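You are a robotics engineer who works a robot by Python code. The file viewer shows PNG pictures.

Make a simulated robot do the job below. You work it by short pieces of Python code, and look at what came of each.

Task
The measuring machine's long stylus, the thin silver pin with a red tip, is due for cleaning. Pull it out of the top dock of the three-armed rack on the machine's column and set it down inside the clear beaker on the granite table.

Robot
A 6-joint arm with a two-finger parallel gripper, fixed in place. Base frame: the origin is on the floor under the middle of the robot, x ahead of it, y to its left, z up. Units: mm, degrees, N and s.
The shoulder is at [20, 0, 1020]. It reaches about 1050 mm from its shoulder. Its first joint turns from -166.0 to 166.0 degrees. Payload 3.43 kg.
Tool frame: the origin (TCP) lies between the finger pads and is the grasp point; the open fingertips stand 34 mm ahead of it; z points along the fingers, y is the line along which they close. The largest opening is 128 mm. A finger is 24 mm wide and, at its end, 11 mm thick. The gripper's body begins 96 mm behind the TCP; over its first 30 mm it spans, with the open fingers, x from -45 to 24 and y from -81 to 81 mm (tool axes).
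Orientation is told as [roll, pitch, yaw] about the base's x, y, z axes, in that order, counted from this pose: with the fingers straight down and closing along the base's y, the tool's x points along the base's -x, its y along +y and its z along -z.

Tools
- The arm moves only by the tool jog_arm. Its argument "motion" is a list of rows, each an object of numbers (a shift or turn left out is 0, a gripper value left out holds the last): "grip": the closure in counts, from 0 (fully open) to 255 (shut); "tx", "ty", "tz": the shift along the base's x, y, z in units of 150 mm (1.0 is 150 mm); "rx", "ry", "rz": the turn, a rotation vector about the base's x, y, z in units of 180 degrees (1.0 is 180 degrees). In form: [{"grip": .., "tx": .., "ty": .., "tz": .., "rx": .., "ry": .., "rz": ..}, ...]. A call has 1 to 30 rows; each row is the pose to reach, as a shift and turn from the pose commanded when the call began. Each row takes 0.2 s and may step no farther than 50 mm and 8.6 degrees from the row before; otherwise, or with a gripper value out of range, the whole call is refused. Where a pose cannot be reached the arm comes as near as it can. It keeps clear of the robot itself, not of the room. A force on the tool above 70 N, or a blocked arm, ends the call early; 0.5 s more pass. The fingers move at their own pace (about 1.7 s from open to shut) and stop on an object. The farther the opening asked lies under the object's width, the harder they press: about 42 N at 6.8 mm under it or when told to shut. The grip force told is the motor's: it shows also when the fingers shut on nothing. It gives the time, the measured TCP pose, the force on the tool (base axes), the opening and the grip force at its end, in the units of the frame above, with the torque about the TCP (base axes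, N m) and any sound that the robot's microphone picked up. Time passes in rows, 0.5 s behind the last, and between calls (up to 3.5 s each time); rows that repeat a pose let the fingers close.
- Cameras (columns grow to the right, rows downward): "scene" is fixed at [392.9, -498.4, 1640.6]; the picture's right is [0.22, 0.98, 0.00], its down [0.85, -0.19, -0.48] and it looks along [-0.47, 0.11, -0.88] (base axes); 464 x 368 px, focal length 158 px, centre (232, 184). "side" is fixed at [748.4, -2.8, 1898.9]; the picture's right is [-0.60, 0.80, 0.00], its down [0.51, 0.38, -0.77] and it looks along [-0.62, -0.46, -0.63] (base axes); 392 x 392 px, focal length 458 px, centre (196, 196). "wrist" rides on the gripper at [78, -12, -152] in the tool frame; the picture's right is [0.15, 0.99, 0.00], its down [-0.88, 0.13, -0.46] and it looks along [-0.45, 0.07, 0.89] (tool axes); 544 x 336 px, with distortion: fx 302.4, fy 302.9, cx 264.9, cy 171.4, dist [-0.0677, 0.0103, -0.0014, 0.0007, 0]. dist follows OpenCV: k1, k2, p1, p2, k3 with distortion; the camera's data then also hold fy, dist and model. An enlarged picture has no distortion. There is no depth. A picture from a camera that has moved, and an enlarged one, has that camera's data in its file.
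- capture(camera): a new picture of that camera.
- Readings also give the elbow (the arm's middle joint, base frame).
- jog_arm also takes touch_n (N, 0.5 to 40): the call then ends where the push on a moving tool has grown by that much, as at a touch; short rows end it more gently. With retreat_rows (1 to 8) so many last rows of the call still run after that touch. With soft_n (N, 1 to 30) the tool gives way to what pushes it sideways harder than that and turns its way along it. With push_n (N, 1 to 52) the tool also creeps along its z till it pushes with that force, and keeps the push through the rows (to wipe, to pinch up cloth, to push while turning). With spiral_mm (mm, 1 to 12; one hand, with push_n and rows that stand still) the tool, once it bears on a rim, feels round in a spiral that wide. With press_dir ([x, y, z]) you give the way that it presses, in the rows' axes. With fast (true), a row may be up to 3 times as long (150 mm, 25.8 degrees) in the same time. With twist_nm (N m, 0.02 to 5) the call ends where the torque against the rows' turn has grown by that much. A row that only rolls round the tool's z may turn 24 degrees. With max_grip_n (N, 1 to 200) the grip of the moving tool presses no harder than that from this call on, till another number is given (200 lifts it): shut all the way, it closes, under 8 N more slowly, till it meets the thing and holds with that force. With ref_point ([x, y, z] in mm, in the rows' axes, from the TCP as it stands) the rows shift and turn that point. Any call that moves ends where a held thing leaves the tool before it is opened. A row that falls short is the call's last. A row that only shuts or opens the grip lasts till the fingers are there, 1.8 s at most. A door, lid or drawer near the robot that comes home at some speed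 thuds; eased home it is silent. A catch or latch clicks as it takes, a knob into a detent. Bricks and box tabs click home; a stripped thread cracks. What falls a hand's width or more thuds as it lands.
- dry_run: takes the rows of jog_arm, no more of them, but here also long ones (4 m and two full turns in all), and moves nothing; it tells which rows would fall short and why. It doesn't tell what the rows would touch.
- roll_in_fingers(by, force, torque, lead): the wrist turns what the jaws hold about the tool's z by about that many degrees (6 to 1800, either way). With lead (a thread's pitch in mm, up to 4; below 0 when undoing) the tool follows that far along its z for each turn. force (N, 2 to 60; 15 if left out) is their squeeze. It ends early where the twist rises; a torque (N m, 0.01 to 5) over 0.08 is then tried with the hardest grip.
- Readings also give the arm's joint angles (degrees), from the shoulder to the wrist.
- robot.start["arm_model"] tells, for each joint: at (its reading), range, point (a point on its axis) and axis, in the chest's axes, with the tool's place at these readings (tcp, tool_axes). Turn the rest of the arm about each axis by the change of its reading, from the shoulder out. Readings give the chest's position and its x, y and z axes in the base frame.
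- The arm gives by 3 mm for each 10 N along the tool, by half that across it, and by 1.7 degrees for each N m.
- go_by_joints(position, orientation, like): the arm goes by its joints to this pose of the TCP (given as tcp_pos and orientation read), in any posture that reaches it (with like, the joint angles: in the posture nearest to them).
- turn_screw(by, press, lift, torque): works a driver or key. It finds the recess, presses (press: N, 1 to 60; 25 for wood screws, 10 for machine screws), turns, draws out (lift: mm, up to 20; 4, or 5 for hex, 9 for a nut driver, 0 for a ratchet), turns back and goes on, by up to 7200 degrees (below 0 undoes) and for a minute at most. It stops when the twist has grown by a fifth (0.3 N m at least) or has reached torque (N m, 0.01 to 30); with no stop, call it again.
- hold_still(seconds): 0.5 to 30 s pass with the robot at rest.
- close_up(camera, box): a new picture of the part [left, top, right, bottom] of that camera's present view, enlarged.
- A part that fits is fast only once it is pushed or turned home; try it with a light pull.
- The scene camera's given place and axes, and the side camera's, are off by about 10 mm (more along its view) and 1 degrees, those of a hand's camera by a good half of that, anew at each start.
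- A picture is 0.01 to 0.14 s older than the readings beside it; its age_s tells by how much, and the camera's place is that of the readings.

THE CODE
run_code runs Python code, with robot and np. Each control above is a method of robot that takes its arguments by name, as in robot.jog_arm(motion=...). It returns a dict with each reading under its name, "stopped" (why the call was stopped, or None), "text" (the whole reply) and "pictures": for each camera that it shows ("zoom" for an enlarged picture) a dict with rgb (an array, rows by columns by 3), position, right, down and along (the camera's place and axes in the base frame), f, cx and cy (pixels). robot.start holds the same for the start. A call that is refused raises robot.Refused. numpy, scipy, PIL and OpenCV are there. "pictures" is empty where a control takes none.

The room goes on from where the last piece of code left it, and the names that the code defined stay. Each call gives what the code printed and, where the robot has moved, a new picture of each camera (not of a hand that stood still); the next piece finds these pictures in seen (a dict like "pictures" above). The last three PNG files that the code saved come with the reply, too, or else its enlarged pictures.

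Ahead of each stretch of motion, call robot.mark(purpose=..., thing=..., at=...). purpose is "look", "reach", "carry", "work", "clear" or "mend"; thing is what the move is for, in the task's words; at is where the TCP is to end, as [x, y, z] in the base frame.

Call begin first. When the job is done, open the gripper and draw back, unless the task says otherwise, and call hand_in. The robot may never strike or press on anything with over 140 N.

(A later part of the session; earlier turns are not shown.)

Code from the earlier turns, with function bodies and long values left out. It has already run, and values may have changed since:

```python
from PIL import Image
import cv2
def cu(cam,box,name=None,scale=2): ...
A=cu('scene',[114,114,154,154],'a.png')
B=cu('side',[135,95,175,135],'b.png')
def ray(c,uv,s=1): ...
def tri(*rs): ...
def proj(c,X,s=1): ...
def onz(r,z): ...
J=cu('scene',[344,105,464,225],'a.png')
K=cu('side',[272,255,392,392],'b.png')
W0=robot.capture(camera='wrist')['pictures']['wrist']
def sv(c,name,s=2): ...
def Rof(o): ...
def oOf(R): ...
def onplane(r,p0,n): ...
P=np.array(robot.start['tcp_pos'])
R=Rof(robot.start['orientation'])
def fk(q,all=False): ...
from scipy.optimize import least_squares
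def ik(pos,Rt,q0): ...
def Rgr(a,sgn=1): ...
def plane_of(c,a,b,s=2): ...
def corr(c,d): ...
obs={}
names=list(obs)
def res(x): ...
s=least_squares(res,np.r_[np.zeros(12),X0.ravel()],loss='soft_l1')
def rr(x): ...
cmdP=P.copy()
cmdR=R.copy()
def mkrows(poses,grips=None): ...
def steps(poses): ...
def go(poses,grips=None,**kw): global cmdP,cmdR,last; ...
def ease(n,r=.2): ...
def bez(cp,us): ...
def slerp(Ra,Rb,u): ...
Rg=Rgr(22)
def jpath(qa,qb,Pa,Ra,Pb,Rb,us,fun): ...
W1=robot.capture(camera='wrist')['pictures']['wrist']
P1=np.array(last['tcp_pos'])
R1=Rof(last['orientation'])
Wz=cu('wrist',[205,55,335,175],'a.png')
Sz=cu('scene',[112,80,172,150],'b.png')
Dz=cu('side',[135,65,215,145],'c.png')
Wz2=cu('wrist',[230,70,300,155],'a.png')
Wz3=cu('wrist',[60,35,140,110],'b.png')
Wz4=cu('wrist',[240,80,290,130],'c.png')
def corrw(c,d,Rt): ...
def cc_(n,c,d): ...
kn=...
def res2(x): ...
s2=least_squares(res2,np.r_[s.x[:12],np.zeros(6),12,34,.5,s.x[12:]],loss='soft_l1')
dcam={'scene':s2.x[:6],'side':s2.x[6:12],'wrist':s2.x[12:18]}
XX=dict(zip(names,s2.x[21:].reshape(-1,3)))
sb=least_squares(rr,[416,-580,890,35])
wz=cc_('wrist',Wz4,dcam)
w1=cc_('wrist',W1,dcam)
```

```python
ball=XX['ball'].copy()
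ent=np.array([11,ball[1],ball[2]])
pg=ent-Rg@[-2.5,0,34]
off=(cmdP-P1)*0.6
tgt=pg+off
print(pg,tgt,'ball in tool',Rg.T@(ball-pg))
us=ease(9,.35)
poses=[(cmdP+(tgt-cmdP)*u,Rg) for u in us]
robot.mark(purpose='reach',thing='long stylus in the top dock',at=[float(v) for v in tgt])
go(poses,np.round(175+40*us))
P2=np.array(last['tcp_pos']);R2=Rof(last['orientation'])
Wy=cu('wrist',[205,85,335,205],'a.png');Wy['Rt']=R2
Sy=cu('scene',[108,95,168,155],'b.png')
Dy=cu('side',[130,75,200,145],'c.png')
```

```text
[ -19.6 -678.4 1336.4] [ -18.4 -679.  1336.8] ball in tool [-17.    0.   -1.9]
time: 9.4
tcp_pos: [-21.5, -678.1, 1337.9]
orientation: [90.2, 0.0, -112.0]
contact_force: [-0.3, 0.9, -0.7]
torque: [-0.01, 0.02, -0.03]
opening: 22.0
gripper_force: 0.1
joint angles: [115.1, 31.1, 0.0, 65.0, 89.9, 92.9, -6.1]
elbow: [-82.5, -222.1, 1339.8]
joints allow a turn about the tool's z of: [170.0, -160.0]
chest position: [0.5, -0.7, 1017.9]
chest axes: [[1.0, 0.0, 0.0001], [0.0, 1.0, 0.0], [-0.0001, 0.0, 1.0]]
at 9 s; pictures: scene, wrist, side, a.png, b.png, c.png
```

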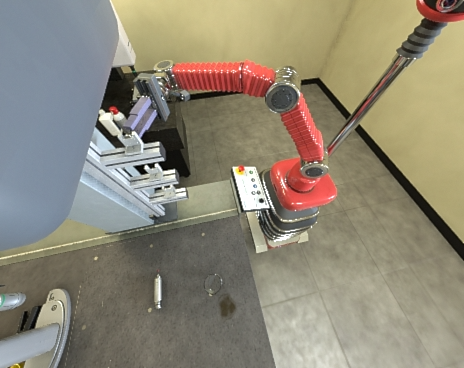

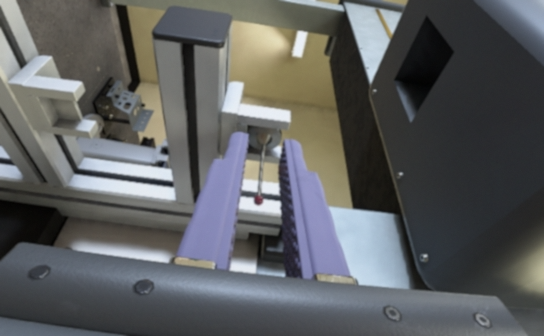

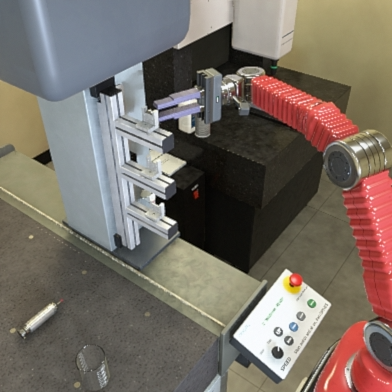

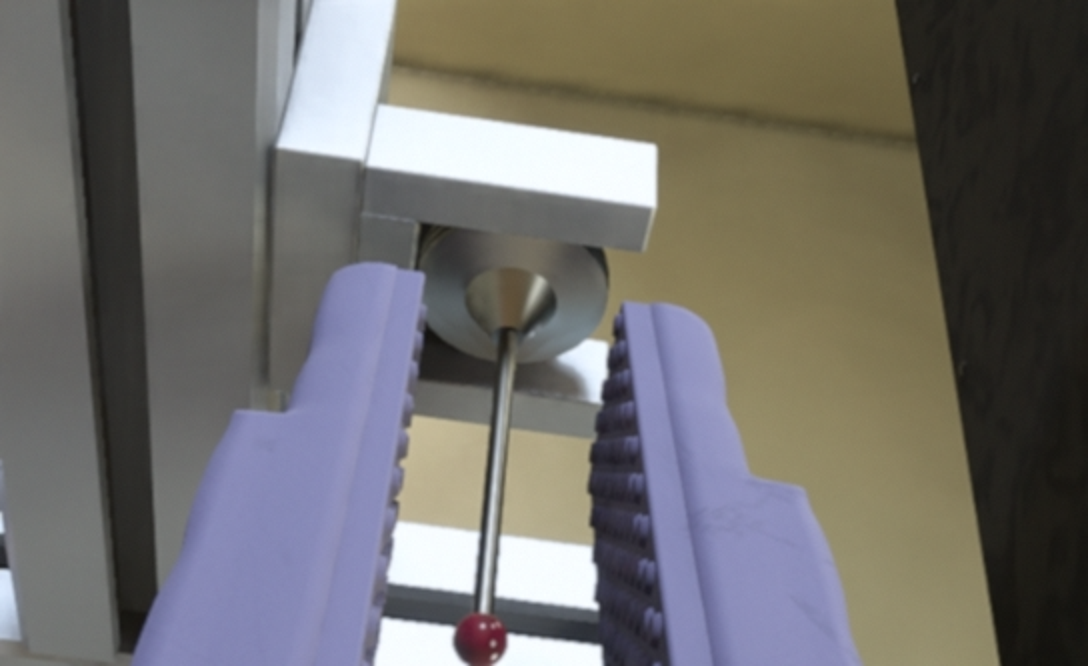

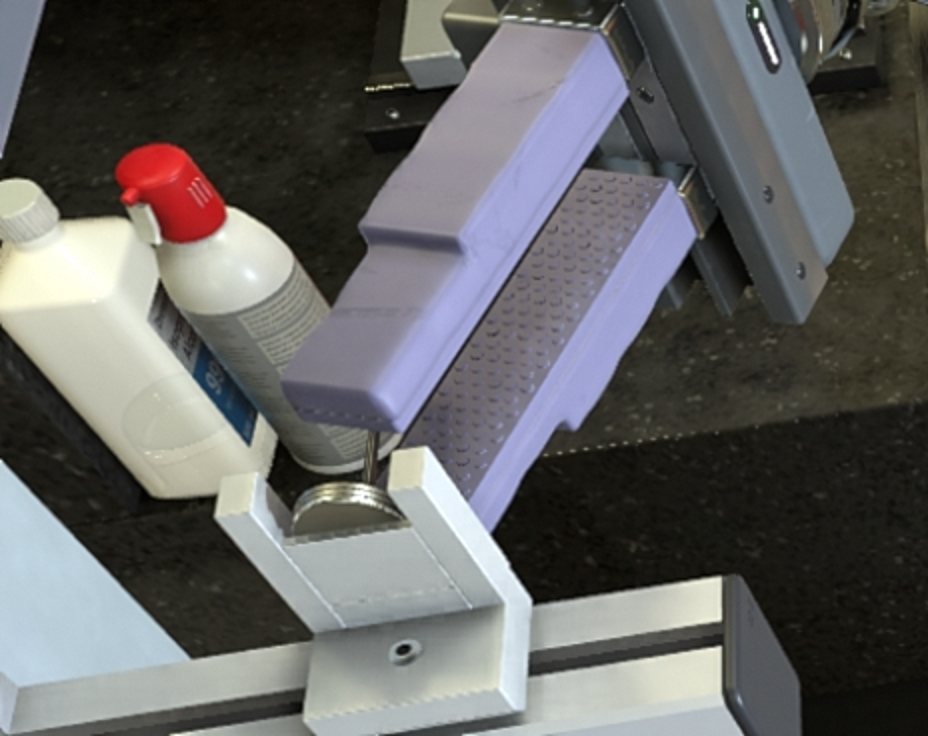

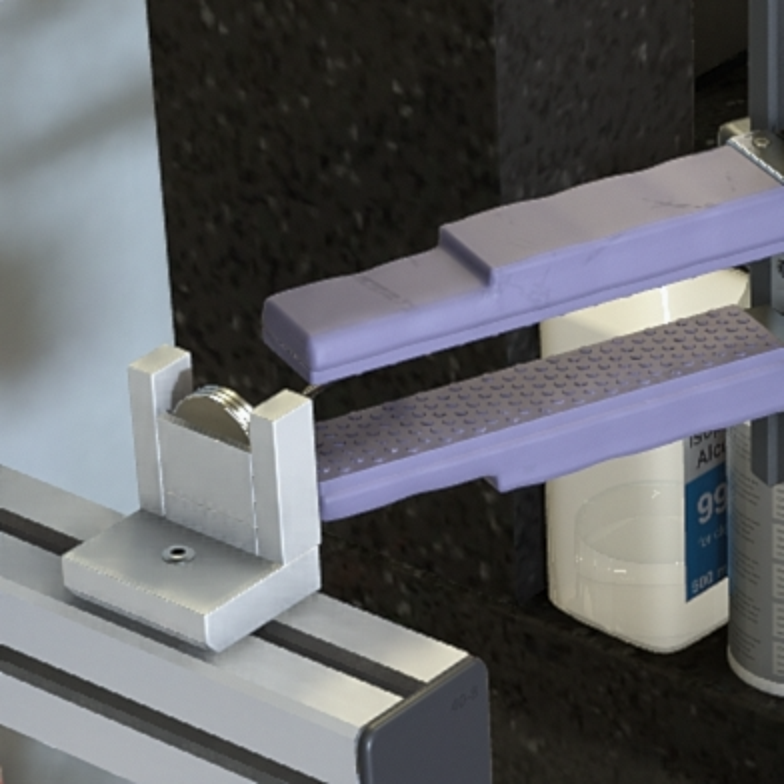

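```python
wy=cc_('wrist',Wy,dcam)
c1=tri(ray(corr(Sy,dcam['scene']),(400,434),2),ray(corr(Dy,dcam['side']),(314,386),2))
print(c1,'expected',P2+R2@[11.5,11.7,34])
print('ball pred',proj(wy,ball,2),'obs (480,639)')
for k,uv in (('postR front-right top',(657,145)),('postR back-right top',(656,208)),('postR back-left top',(646,250))): print(k,proj(wy,XX[k],2),uv)
print('tips',proj(wy,P2+R2@[11.5,11.7,34],2),proj(wy,P2+R2@[11.5,-11.7,34],2),(624,303),(424,271))
def f(t): return np.concatenate([proj(wy,XX[k]+t,2)-uv for k,uv in (('ball',(480,639)),('postR front-right top',(657,145)),('postR back-right top',(656,208)),('postR back-left top',(646,250)))])
t=least_squares(f,np.zeros(3)).x;print(t)
print('ball tool',R2.T@(ball+t-P2),R2.T@(ball-P2),'ent',R2.T@(ent+t-P2))
```

```text
(array([  12.9, -681.3, 1347.1]), [0.1, 0.1]) expected [  14.3 -680.2 1349.7]
ball pred [470.9 648.6] obs (480,639)
postR front-right top [647.5 152.4] (657, 145)
postR back-right top [645.9 214.9] (656, 208)
postR back-left top [635.1 259. ] (646, 250)
tips [621.3 308.2] [425.4 280.7] (624, 303) (424, 271)
[0.8 0.7 1. ]
ball tool [-15.6  -0.4   0.5] [-16.6  -1.5  -0. ] ent [-1.1 -0.6 36.4]
at 9 s; pictures: none, as the robot has not moved
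```

```python
tgt=cmdP+[2.7,0.7,0]
robot.mark(purpose='reach',thing='long stylus in the top dock',at=[float(v) for v in tgt])
go([(tgt,Rg)]*3,[215,255,255])
P3=np.array(last['tcp_pos']);R3=Rof(last['orientation'])
Wx=cu('wrist',[205,95,335,215],'a.png');Wx['Rt']=R3
Sx=cu('scene',[108,95,168,155],'b.png')
Dx=cu('side',[130,75,200,145],'c.png')
```

```text
time: 10.5
tcp_pos: [-17.0, -677.0, 1338.2]
orientation: [90.2, 0.0, -112.0]
contact_force: [0.5, 0.1, 0.5]
mean force: [-0.05, -0.44, 0.2]
torque: [0.0, 0.02, 0.01]
opening: 1.3
gripper_force: 41.9
joint angles: [114.8, 30.8, 0.0, 65.2, 89.9, 92.7, -6.1]
elbow: [-81.0, -216.7, 1340.0]
joints allow a turn about the tool's z of: [170.0, -160.0]
chest position: [0.5, -0.7, 1017.9]
chest axes: [[1.0, 0.0, 0.0001], [0.0, 1.0, 0.0], [-0.0001, 0.0, 1.0]]
heard: pop
at 11 s; pictures: scene, wrist, side, a.png, b.png, c.png
```

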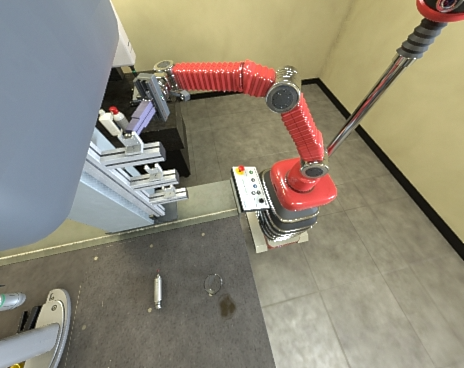

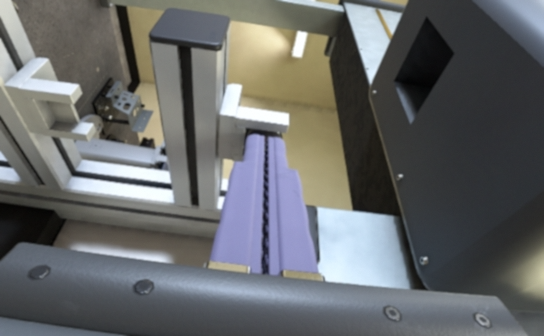

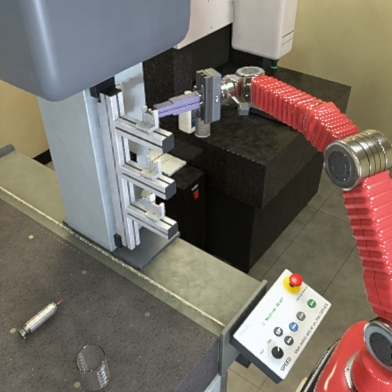

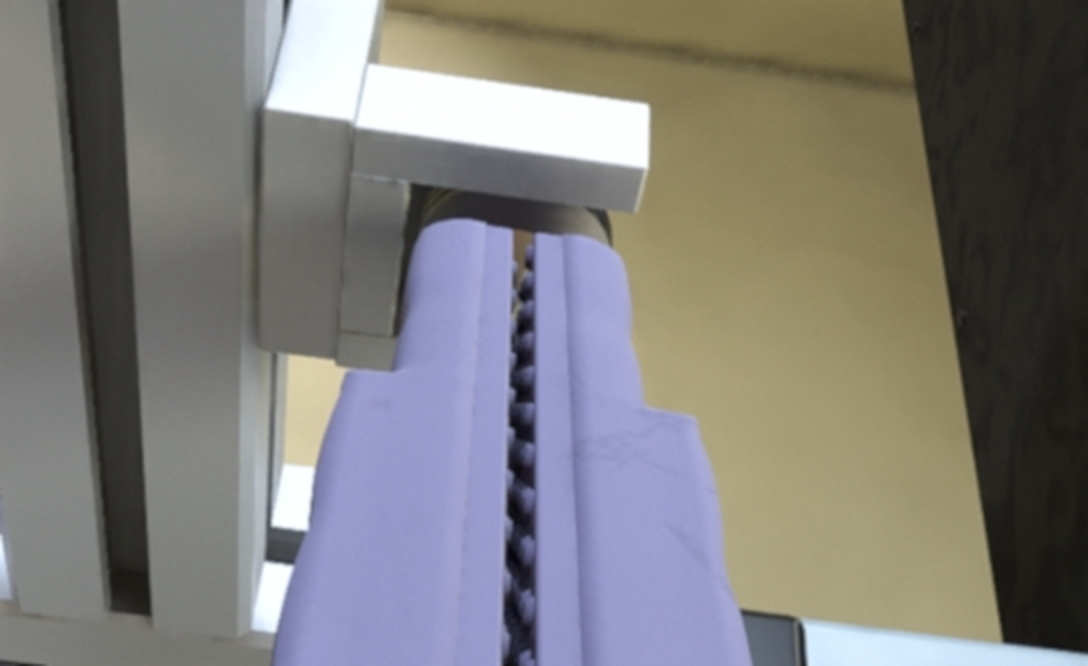

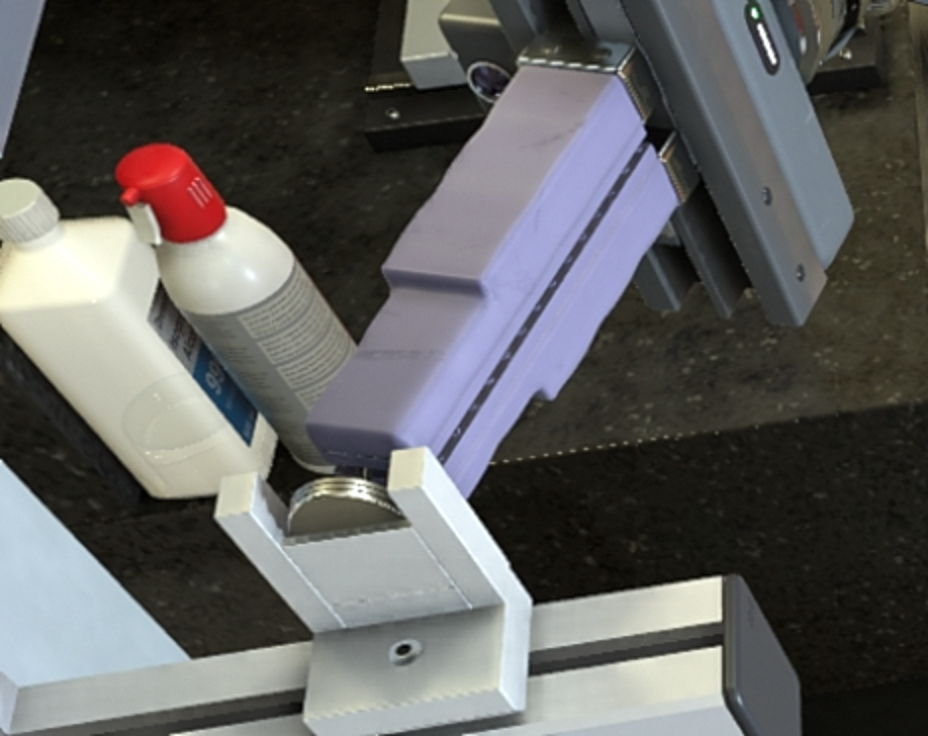

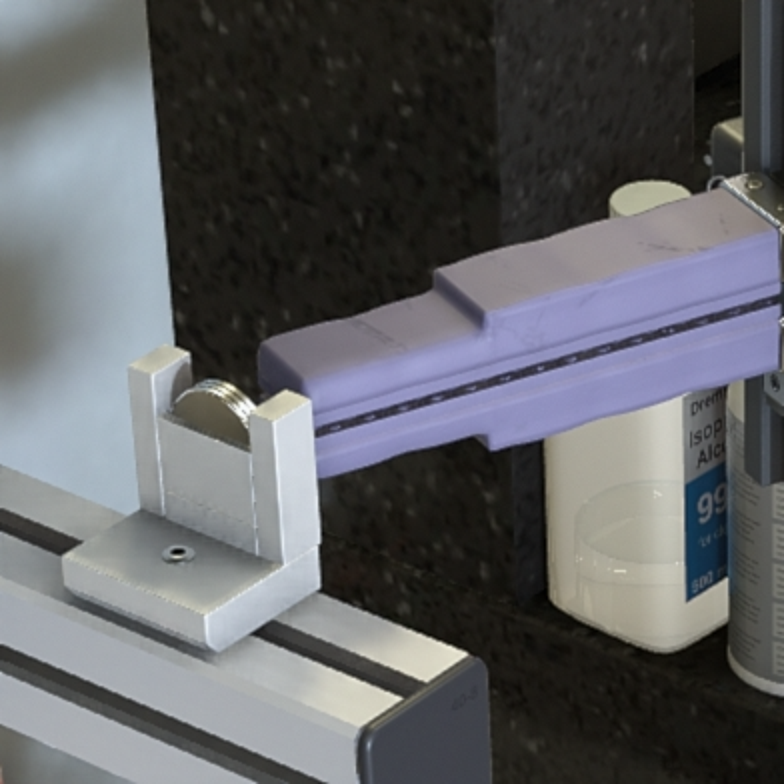

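```python
tgt=cmdP+[-35,0,0]
robot.mark(purpose='work',thing='long stylus, pulled out of the top dock',at=[float(v) for v in tgt])
us=np.array([.05,.14,.27,.43,.62,.8,.94,1])
go([(cmdP+(tgt-cmdP)*u,Rg) for u in us],touch_n=25)
P4=np.array(last['tcp_pos']);R4=Rof(last['orientation'])
Wx=cu('wrist',[205,75,335,195],'a.png');Wx['Rt']=R4
Sx=cu('scene',[114,105,159,150],'b.png')
Dx=cu('side',[138,85,188,135],'c.png')
```

```text
time: 12.8
tcp_pos: [-51.5, -677.6, 1337.1]
orientation: [90.2, 0.0, -112.0]
contact_force: [1.0, 0.1, -0.1]
torque: [-0.01, 0.02, 0.0]
opening: 1.3
gripper_force: 42.1
joint angles: [117.6, 33.5, 0.0, 61.1, 89.7, 95.4, -4.6]
elbow: [-99.1, -223.5, 1331.4]
joints allow a turn about the tool's z of: [170.0, -160.0]
chest position: [0.5, -0.8, 1017.9]
chest axes: [[1.0, 0.0, 0.0001], [0.0, 1.0, 0.0001], [-0.0001, -0.0001, 1.0]]
at 13 s; pictures: scene, wrist, side, a.png, b.png, c.png
```

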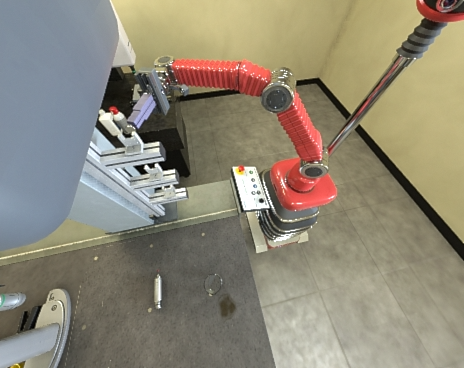

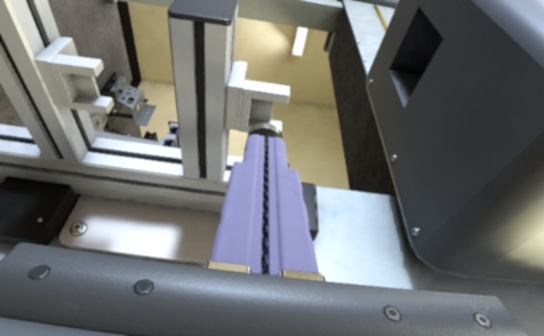

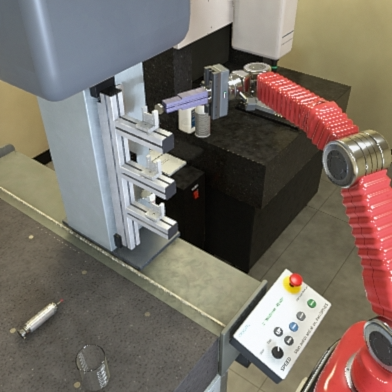

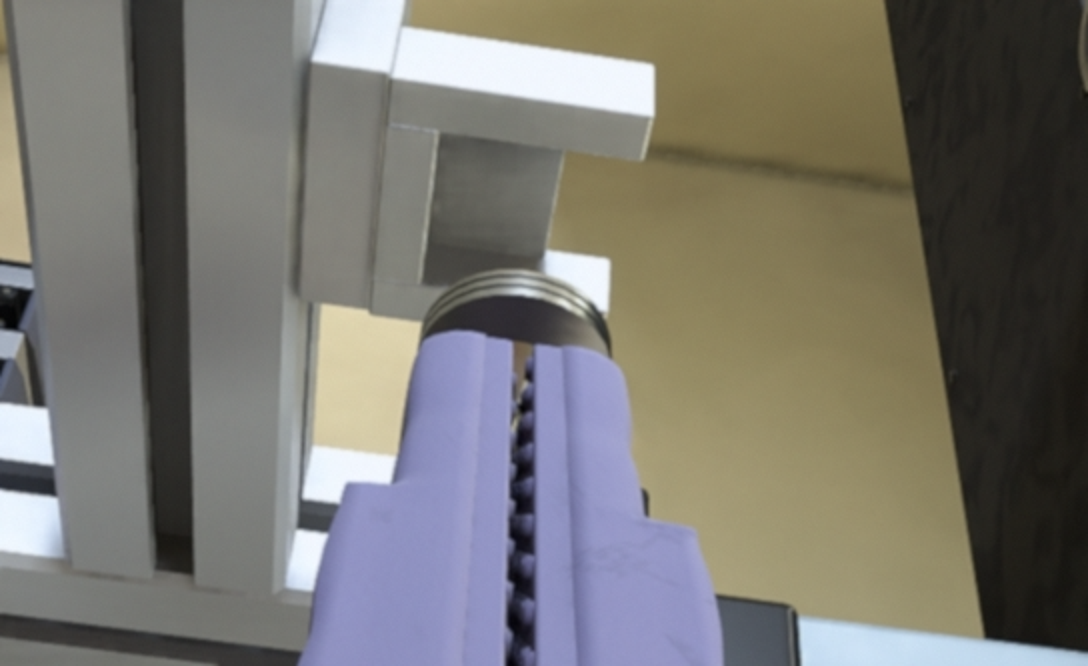

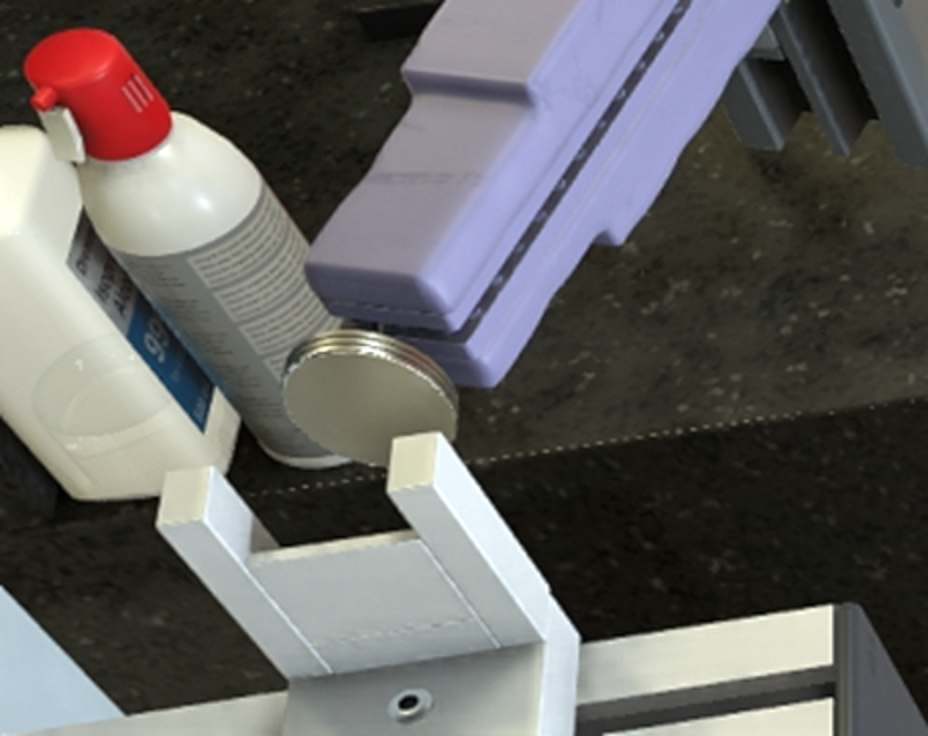

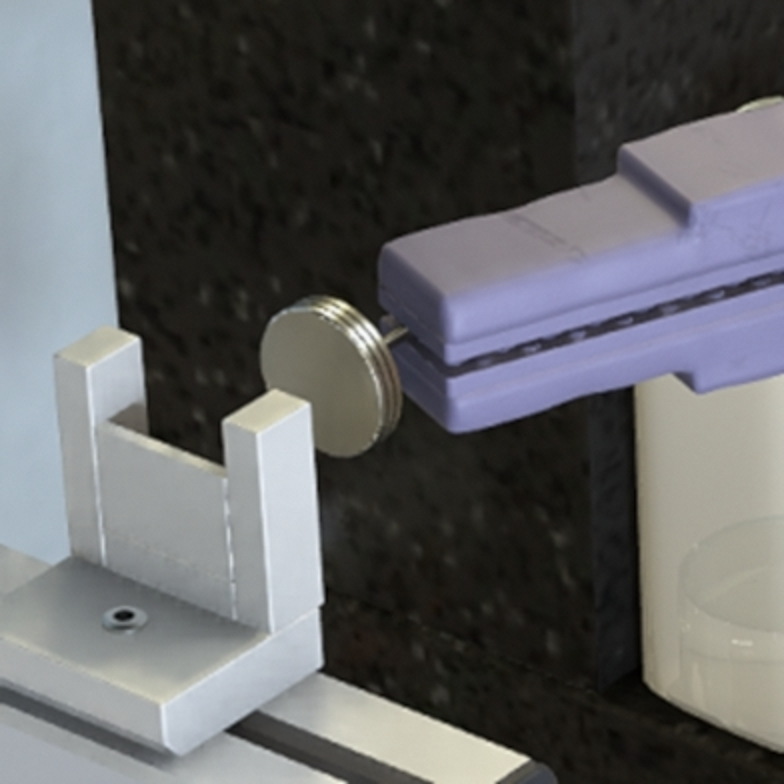

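```python
sx=corr(Sx,dcam['scene']);dx=corr(Dx,dcam['side'])
disc,e=tri(ray(sx,(371,411),2),ray(dx,(324,383),2))
cor,e2=tri(ray(sx,(457,335),2),ray(dx,(451,369),2))
Ptrue=cor-R4@[11.5,0,34]
discT=R4.T@(disc-Ptrue);print(disc,e,cor,e2,Ptrue,P4,cmdP,'disc in tool',discT,R4.T@(disc-P4))
sT=np.array([np.sin(np.radians(22)),0,np.cos(np.radians(22))])
bk=np.array([419.6,-580.6]);beta=16
Rb=Rof([0,-beta,0]);print(Rb,'stylus dir',np.round(Rb@sT,3).tolist())
discT[1]=0
discF=np.r_[bk+[12.5,0],804.5];Pf=discF-Rb@discT;print('final tcp',Pf)
k=(894-Pf[2])/Rb[2,2];print('finger centre at rim',Pf+k*Rb[:,2]-np.r_[bk,0],k)
discH=np.r_[bk+[3,0],925];Ph=discH-Rb@discT;print('hover',Ph)
us=ease(30)
pts=bez([cmdP,[-75,-420,1345],[400,-480,1290],Ph],us)
poses=[(p,slerp(cmdR,Rb,np.clip(u,0,1))) for p,u in zip(pts,us)]
print(steps(poses))
q=np.array(last['joint angles'])
for p,Rr in poses:
    q,e=ik(p,Rr,q);_,_,jp=fk(q,True);print(p,'disc',p+Rr@discT,q,round(e,1),'wr',jp[5])
print(robot.dry_run(motion=mkrows(poses))['text'])
```

```text
[  -2.7 -693.3 1336.4] [0.1, 0.1] [ -18.4 -680.4 1336.4] [0.1, 0.1] [ -54.2 -678.3 1336.2] [ -51.5 -677.6 1337.1] [ -50.7 -678.3 1336.8] disc in tool [ 5.4  0.  53.4] [ 3.7 -0.8 51.1]
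[[-1.   0.   0.3]
 [ 0.   1.   0. ]
 [-0.3  0.  -1. ]] stylus dir [-0.105, 0.0, -0.995]
final tcp [ 422.6 -580.6  857.3]
finger centre at rim [ -7.6   0.  894. ] -38.131540817520175
hover [ 413.1 -580.6  977.8]
(np.float64(29.400677479870893), np.float64(4.81357138899354))
[ -51.  -674.4 1336.9] disc [   0.6 -689.1 1336.7] [117.7  33.4   0.   61.1  89.3  96.   -5. ] 0.0 wr [-284.4 -582.  1338. ]
[ -51.6 -663.2 1337.2] disc [   0.3 -676.9 1336.2] [118.1  32.5   0.   62.1  88.5  97.5  -6.6] 0.0 wr [-286.6 -575.2 1341.2]
[ -51.  -645.3 1337.5] disc [   1.2 -657.5 1335.3] [118.7  31.    0.   63.9  87.1  99.7  -9.1] 0.0 wr [-288.5 -564.4 1346.4]
[ -47.4 -622.3 1337.5] disc [   5.1 -632.5 1333.5] [119.3  28.7   0.   66.5  85.2 102.2 -12.6] 0.0 wr [-287.4 -550.4 1353.1]
[ -38.7 -596.6 1336.6] disc [  14.1 -604.6 1330.6] [119.4  25.9   0.   69.8  82.8 104.4 -16.8] 0.0 wr [-280.8 -535.1 1360.6]
[ -23.8 -571.8 1334.4] disc [  29.  -577.4 1326.1] [119.   22.7   0.   73.4  80.2 106.1 -21.4] 0.0 wr [-267.3 -521.  1368. ]
[  -3.8 -550.5 1330.8] disc [  48.7 -553.9 1320.1] [117.8  19.7   0.   76.8  77.4 106.8 -25.8] 0.0 wr [-247.7 -510.2 1374.6]
[  19.5 -533.4 1325.9] disc [  71.6 -534.8 1312.6] [115.9  17.    0.   79.8  74.7 106.7 -30. ] 0.0 wr [-223.6 -503.1 1380.2]
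[  45.  -520.2 1319.6] disc [  96.3 -519.6 1303.8] [113.5  14.8   0.   82.3  72.1 105.9 -33.8] 0.0 wr [-196.4 -499.4 1385. ]
[  71.7 -510.3 1312.2] disc [ 122.1 -508.  1293.8] [110.7  12.9   0.   84.1  69.5 104.5 -37.2] 0.0 wr [-167.  -498.3 1388.8]
[  98.9 -503.2 1303.7] disc [ 148.1 -499.3 1282.6] [107.4  11.6   0.   85.5  67.  102.7 -40.2] 0.0 wr [-136.1 -499.4 1391.8]
[ 126.3 -498.4 1294.1] disc [ 174.1 -493.  1270.3] [104.   10.7   0.   86.4  64.5 100.6 -42.8] 0.0 wr [-104.  -502.  1393.8]
[ 153.5 -495.6 1283.3] disc [ 199.8 -489.  1257. ] [100.3  10.2   0.   86.9  62.   98.3 -45.2] 0.0 wr [ -71.2 -505.8 1394.8]
[ 180.4 -494.5 1271.5] disc [ 224.9 -486.9 1242.5] [ 96.5  10.2   0.   86.9  59.4  95.8 -47.2] 0.0 wr [ -37.7 -510.5 1394.7]
[ 206.7 -494.9 1258.5] disc [ 249.4 -486.5 1227. ] [ 92.7  10.5   0.   86.6  56.7  93.2 -49. ] 0.0 wr [  -4.  -515.9 1393.2]
[ 232.4 -496.7 1244.2] disc [ 273.  -487.6 1210.3] [ 89.   11.3   0.   86.   54.   90.6 -50.7] 0.0 wr [  29.9 -521.6 1390.4]
[ 257.2 -499.6 1228.8] disc [ 295.6 -490.2 1192.4] [ 85.3  12.5   0.   85.1  51.1  88.  -52.1] 0.0 wr [  63.6 -527.7 1386. ]
[ 281.  -503.7 1211.9] disc [ 317.  -494.1 1173.3] [ 81.8  14.    0.   84.   48.2  85.5 -53.4] 0.0 wr [  97.  -533.9 1380. ]
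[ 303.5 -508.8 1193.7] disc [ 337.  -499.2 1152.9] [ 78.6  15.8   0.   82.6  45.1  83.1 -54.7] 0.0 wr [ 129.8 -540.1 1372.2]
[ 324.6 -514.8 1174.1] disc [ 355.5 -505.5 1131.2] [ 75.5  17.9   0.   81.2  42.   80.9 -55.9] 0.0 wr [ 161.6 -546.2 1362.4]
[ 343.9 -521.6 1153. ] disc [ 372.2 -512.8 1108.3] [ 72.7  20.2   0.   79.6  38.7  78.7 -57.1] 0.0 wr [ 192.2 -552.2 1350.6]
[ 361.3 -529.1 1130.6] disc [ 386.8 -521.  1084. ] [ 70.2  22.6   0.   78.   35.5  76.6 -58.4] 0.0 wr [ 221.1 -558.  1336.8]
[ 376.4 -537.3 1106.7] disc [ 399.2 -530.1 1058.6] [ 68.   25.1   0.   76.5  32.1  74.6 -59.7] 0.0 wr [ 248.2 -563.4 1320.9]
[ 389.1 -545.9 1081.6] disc [ 409.1 -539.8 1032.2] [ 66.   27.7   0.   75.2  28.8  72.5 -61.1] 0.0 wr [ 273.  -568.3 1303.1]
[ 399.1 -554.7 1055.7] disc [ 416.4 -550.  1005.1] [ 64.3  30.2   0.   74.   25.4  70.4 -62.6] 0.0 wr [ 295.2 -572.5 1283.5]
[ 406.  -563.1 1030.9] disc [ 420.8 -559.8  979.3] [ 63.   32.5   0.   73.1  22.2  68.4 -64. ] 0.0 wr [ 313.5 -575.9 1263.8]
[ 410.1 -570.4 1009.1] disc [ 422.7 -568.4  956.9] [ 62.   34.4   0.   72.6  19.5  66.5 -65.2] 0.0 wr [ 327.3 -578.2 1245.9]
[ 412.1 -576.   992.2] disc [ 423.  -575.   939.6] [ 61.4  35.8   0.   72.4  17.4  65.  -66.1] 0.0 wr [ 336.8 -579.6 1231.6]
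[ 412.9 -579.4  981.5] disc [ 422.8 -579.2  928.7] [ 61.   36.7   0.   72.3  16.   64.  -66.7] 0.0 wr [ 342.2 -580.4 1222.3]
[ 413.1 -580.6  977.8] disc [ 422.6 -580.6  925. ] [ 60.9  37.    0.   72.3  15.6  63.7 -66.9] 0.0 wr [ 343.9 -580.6 1219.1]
every row is in reach
at 13 s; pictures: scene, wrist, side
```

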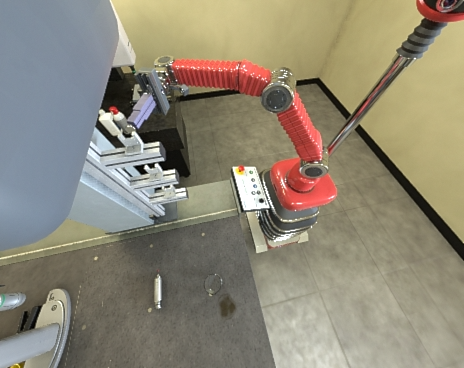

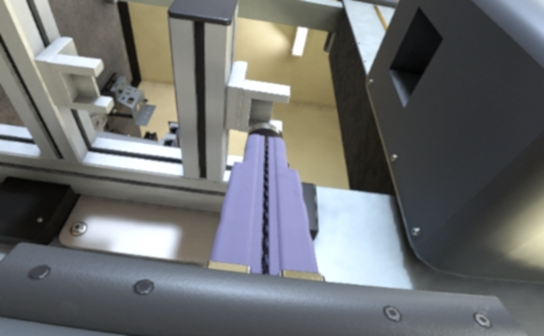

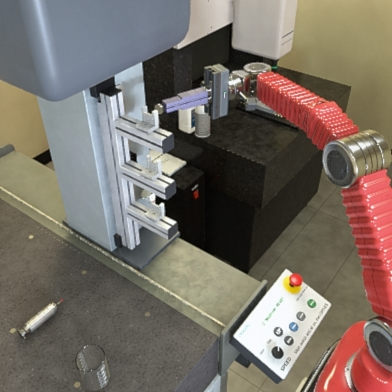

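```python
beta=15;Rb=Rof([0,-beta,0]);Ph=discH-Rb@discT
pts=bez([cmdP,[-110,-420,1345],[400,-480,1290],Ph],us)
poses=[(p,slerp(cmdR,Rb,np.clip(u,0,1))) for p,u in zip(pts,us)]
t=robot.dry_run(motion=mkrows(poses))['text'];print(t)
assert 'every row' in t
robot.mark(purpose='carry',thing='long stylus to the clear beaker',at=[float(v) for v in Ph])
go(poses)
P5=np.array(last['tcp_pos']);R5=Rof(last['orientation']);print(cmdP)
Wb=cu('wrist',[185,100,345,250],'a.png');Wb['Rt']=R5
Sb=cu('scene',[180,245,250,315],'b.png')
Db=cu('side',[45,302,135,392],'c.png')
```

```text
every row is in reach
time: 19.1
tcp_pos: [413.4, -579.6, 979.5]
orientation: [0.0, -15.1, 0.1]
contact_force: [0.4, -0.5, -0.6]
torque: [0.04, 0.02, -0.02]
opening: 1.3
gripper_force: 41.5
joint angles: [60.5, 37.2, 0.0, 71.5, 14.6, 64.5, -66.0]
elbow: [151.6, -237.1, 1311.3]
joints allow a turn about the tool's z of: [230.0, -100.0]
chest position: [0.8, -0.7, 1017.9]
chest axes: [[1.0, 0.0, -0.0002], [0.0, 1.0, 0.0], [0.0002, 0.0, 1.0]]
[ 414.  -580.6  978. ]
at 19 s; pictures: scene, wrist, side, a.png, b.png, c.png
```

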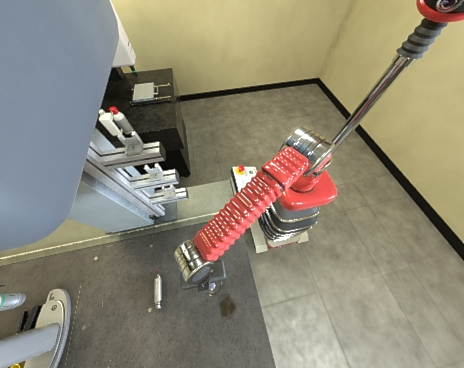

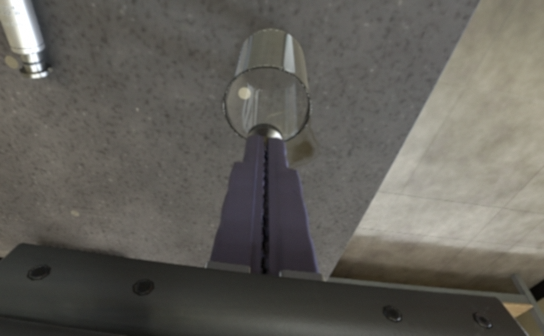

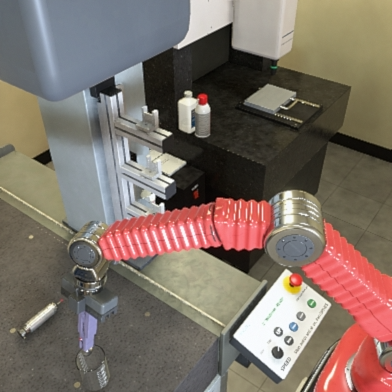

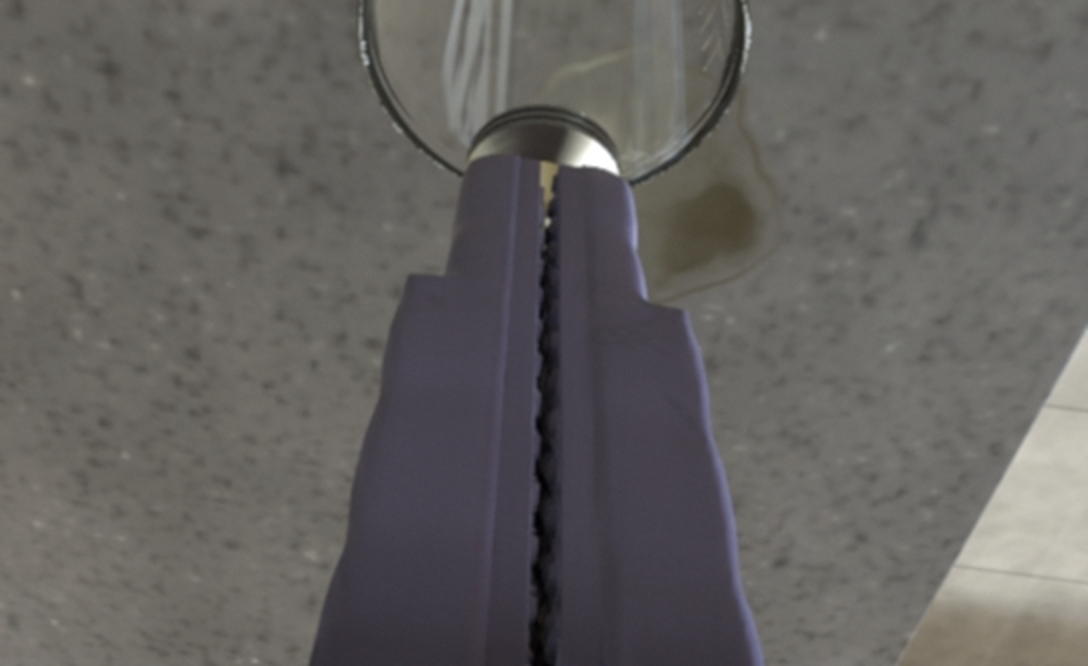

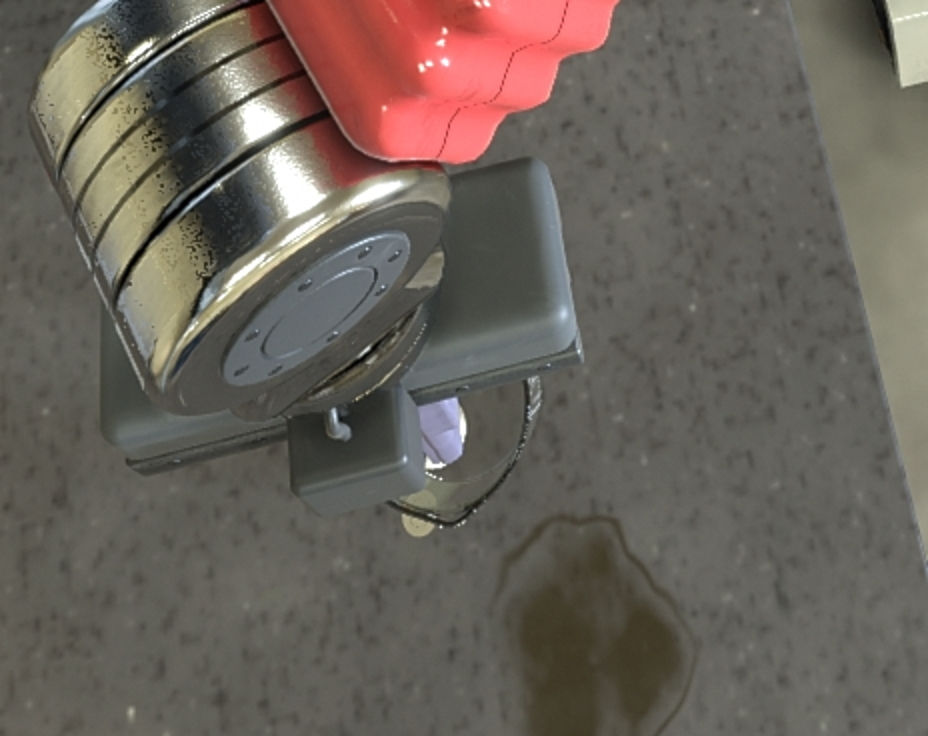

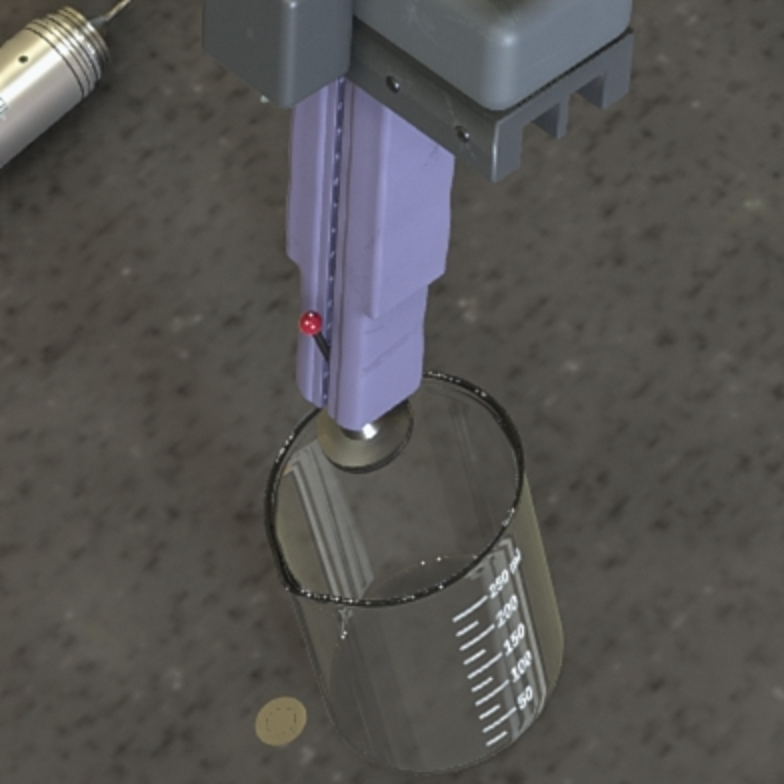

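```python
Wb=cu('wrist',[200,20,335,160]);Wb['Rt']=R5
wb=cc_('wrist',Wb,dcam);db=corr(Db,dcam['side'])
def over(c,name,sets):
    im=cv2.resize(c['rgb'].astype(np.uint8),None,fx=2,fy=2,interpolation=cv2.INTER_CUBIC)
    for pts,col in sets:
        for X in pts:
            u,v=proj(c,X,2);cv2.circle(im,(int(round(u)),int(round(v))),2,col,-1)
    Image.fromarray(im).save(name)
th=np.linspace(0,2*np.pi,24,endpoint=False)
def circ(c,r,a=np.array([1,0,0]),b=np.array([0,1,0])): return [np.array(c)+r*(np.cos(t)*a+np.sin(t)*b) for t in th]
def sets(Pp,Rp):
    return [(circ(np.r_[bk,894],34.4),(255,0,0)),(circ(np.r_[bk,800],34),(0,255,0)),(circ(Pp+Rp@discT,12.3,Rp@np.cross([0,1,0],sT),Rp[:,1]),(0,128,255)),([Pp+Rp@(discT-60*sT),XX['dot3']],(255,255,0))]
over(wb,'a.png',sets(P5,R5));over(db,'b.png',sets(P5,R5));over(corr(Sb,dcam['scene']),'c.png',sets(P5,R5))
```

```text
at 19 s; pictures: a.png, b.png, c.png
```

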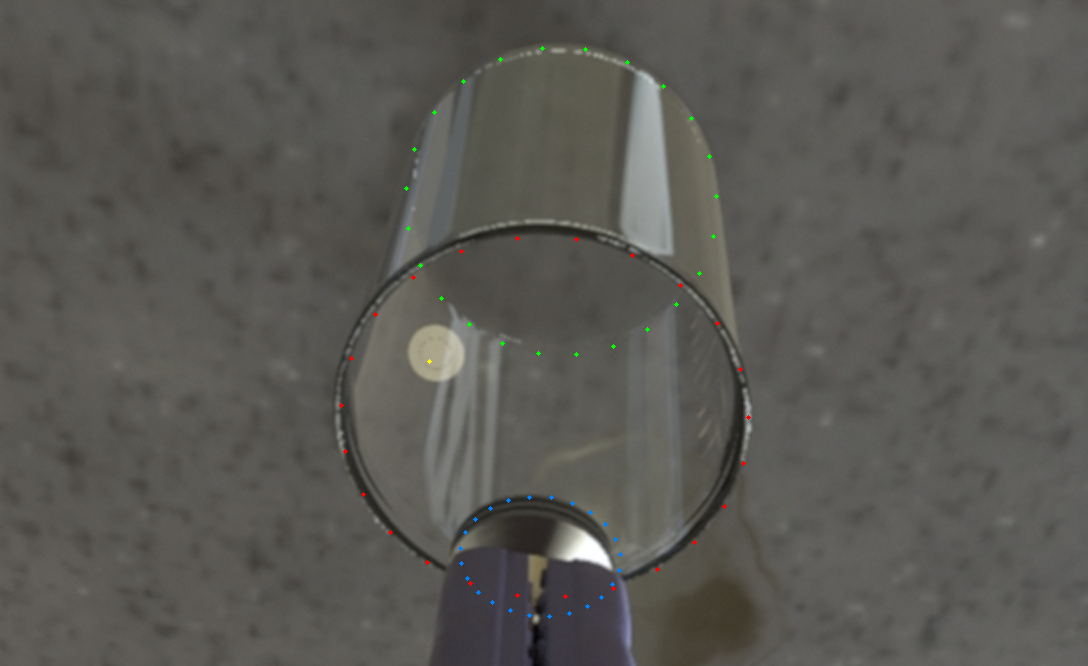

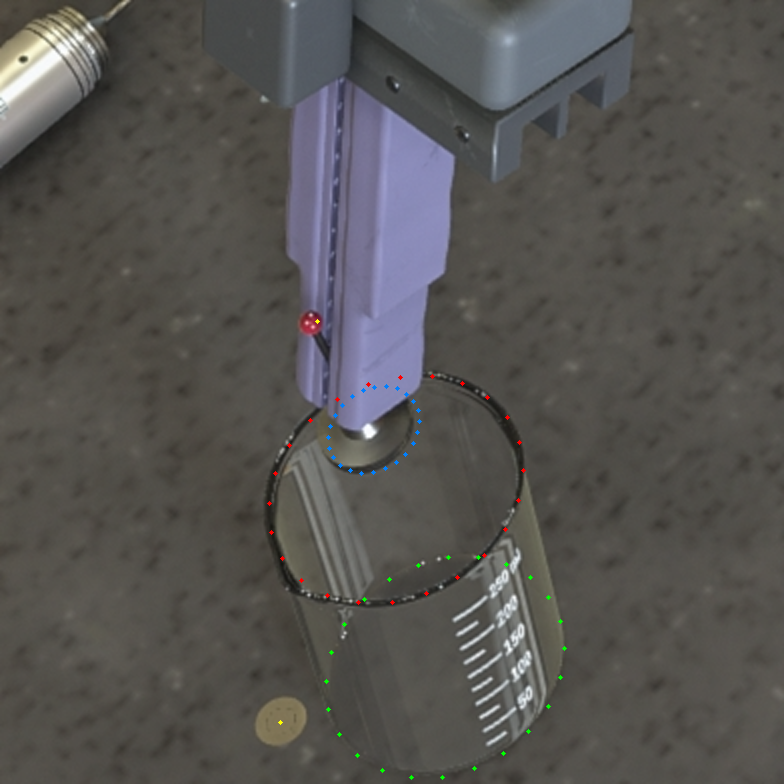

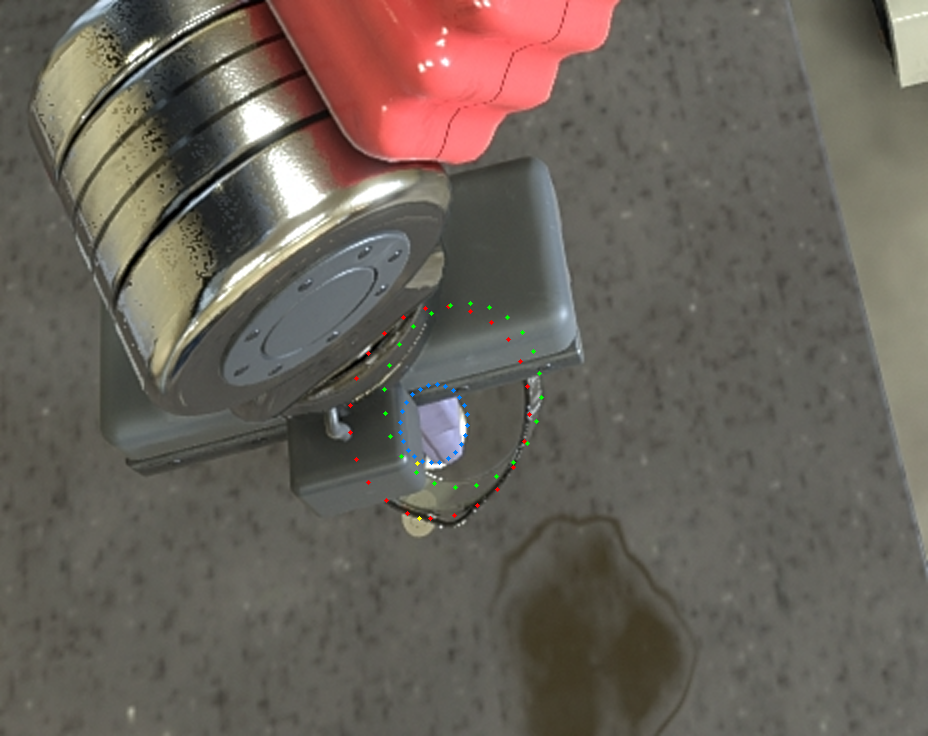

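```python
discF=np.r_[bk+[11,0.3],813];Pl=discF-Rb@discT
robot.mark(purpose='carry',thing='long stylus into the clear beaker',at=[float(v) for v in Pl+[0,0,-8]])
us=ease(12,.35)
go([(cmdP+(Pl-cmdP)*u,Rb) for u in us])
P6=np.array(last['tcp_pos']);R6=Rof(last['orientation']);print(cmdP)
Wc=cu('wrist',[130,70,400,290],'a.png');Wc['Rt']=R6
Sc=cu('scene',[190,258,240,308],'b.png')
Dc=cu('side',[45,302,135,392],'c.png')
```

```text
time: 21.7
tcp_pos: [421.5, -579.1, 866.2]
orientation: [0.0, -15.1, 0.0]
contact_force: [0.8, 0.2, 1.0]
torque: [0.02, 0.01, -0.02]
opening: 1.3
gripper_force: 42.4
joint angles: [59.9, 43.6, 0.0, 77.0, 16.5, 52.8, -69.2]
elbow: [172.2, -261.4, 1281.3]
joints allow a turn about the tool's z of: [240.0, -100.0]
chest position: [0.9, -0.8, 1017.9]
chest axes: [[1.0, 0.0, -0.0003], [0.0, 1.0, 0.0001], [0.0003, -0.0001, 1.0]]
[ 422.  -580.3  866. ]
at 22 s; pictures: scene, wrist, side, a.png, b.png, c.png
```

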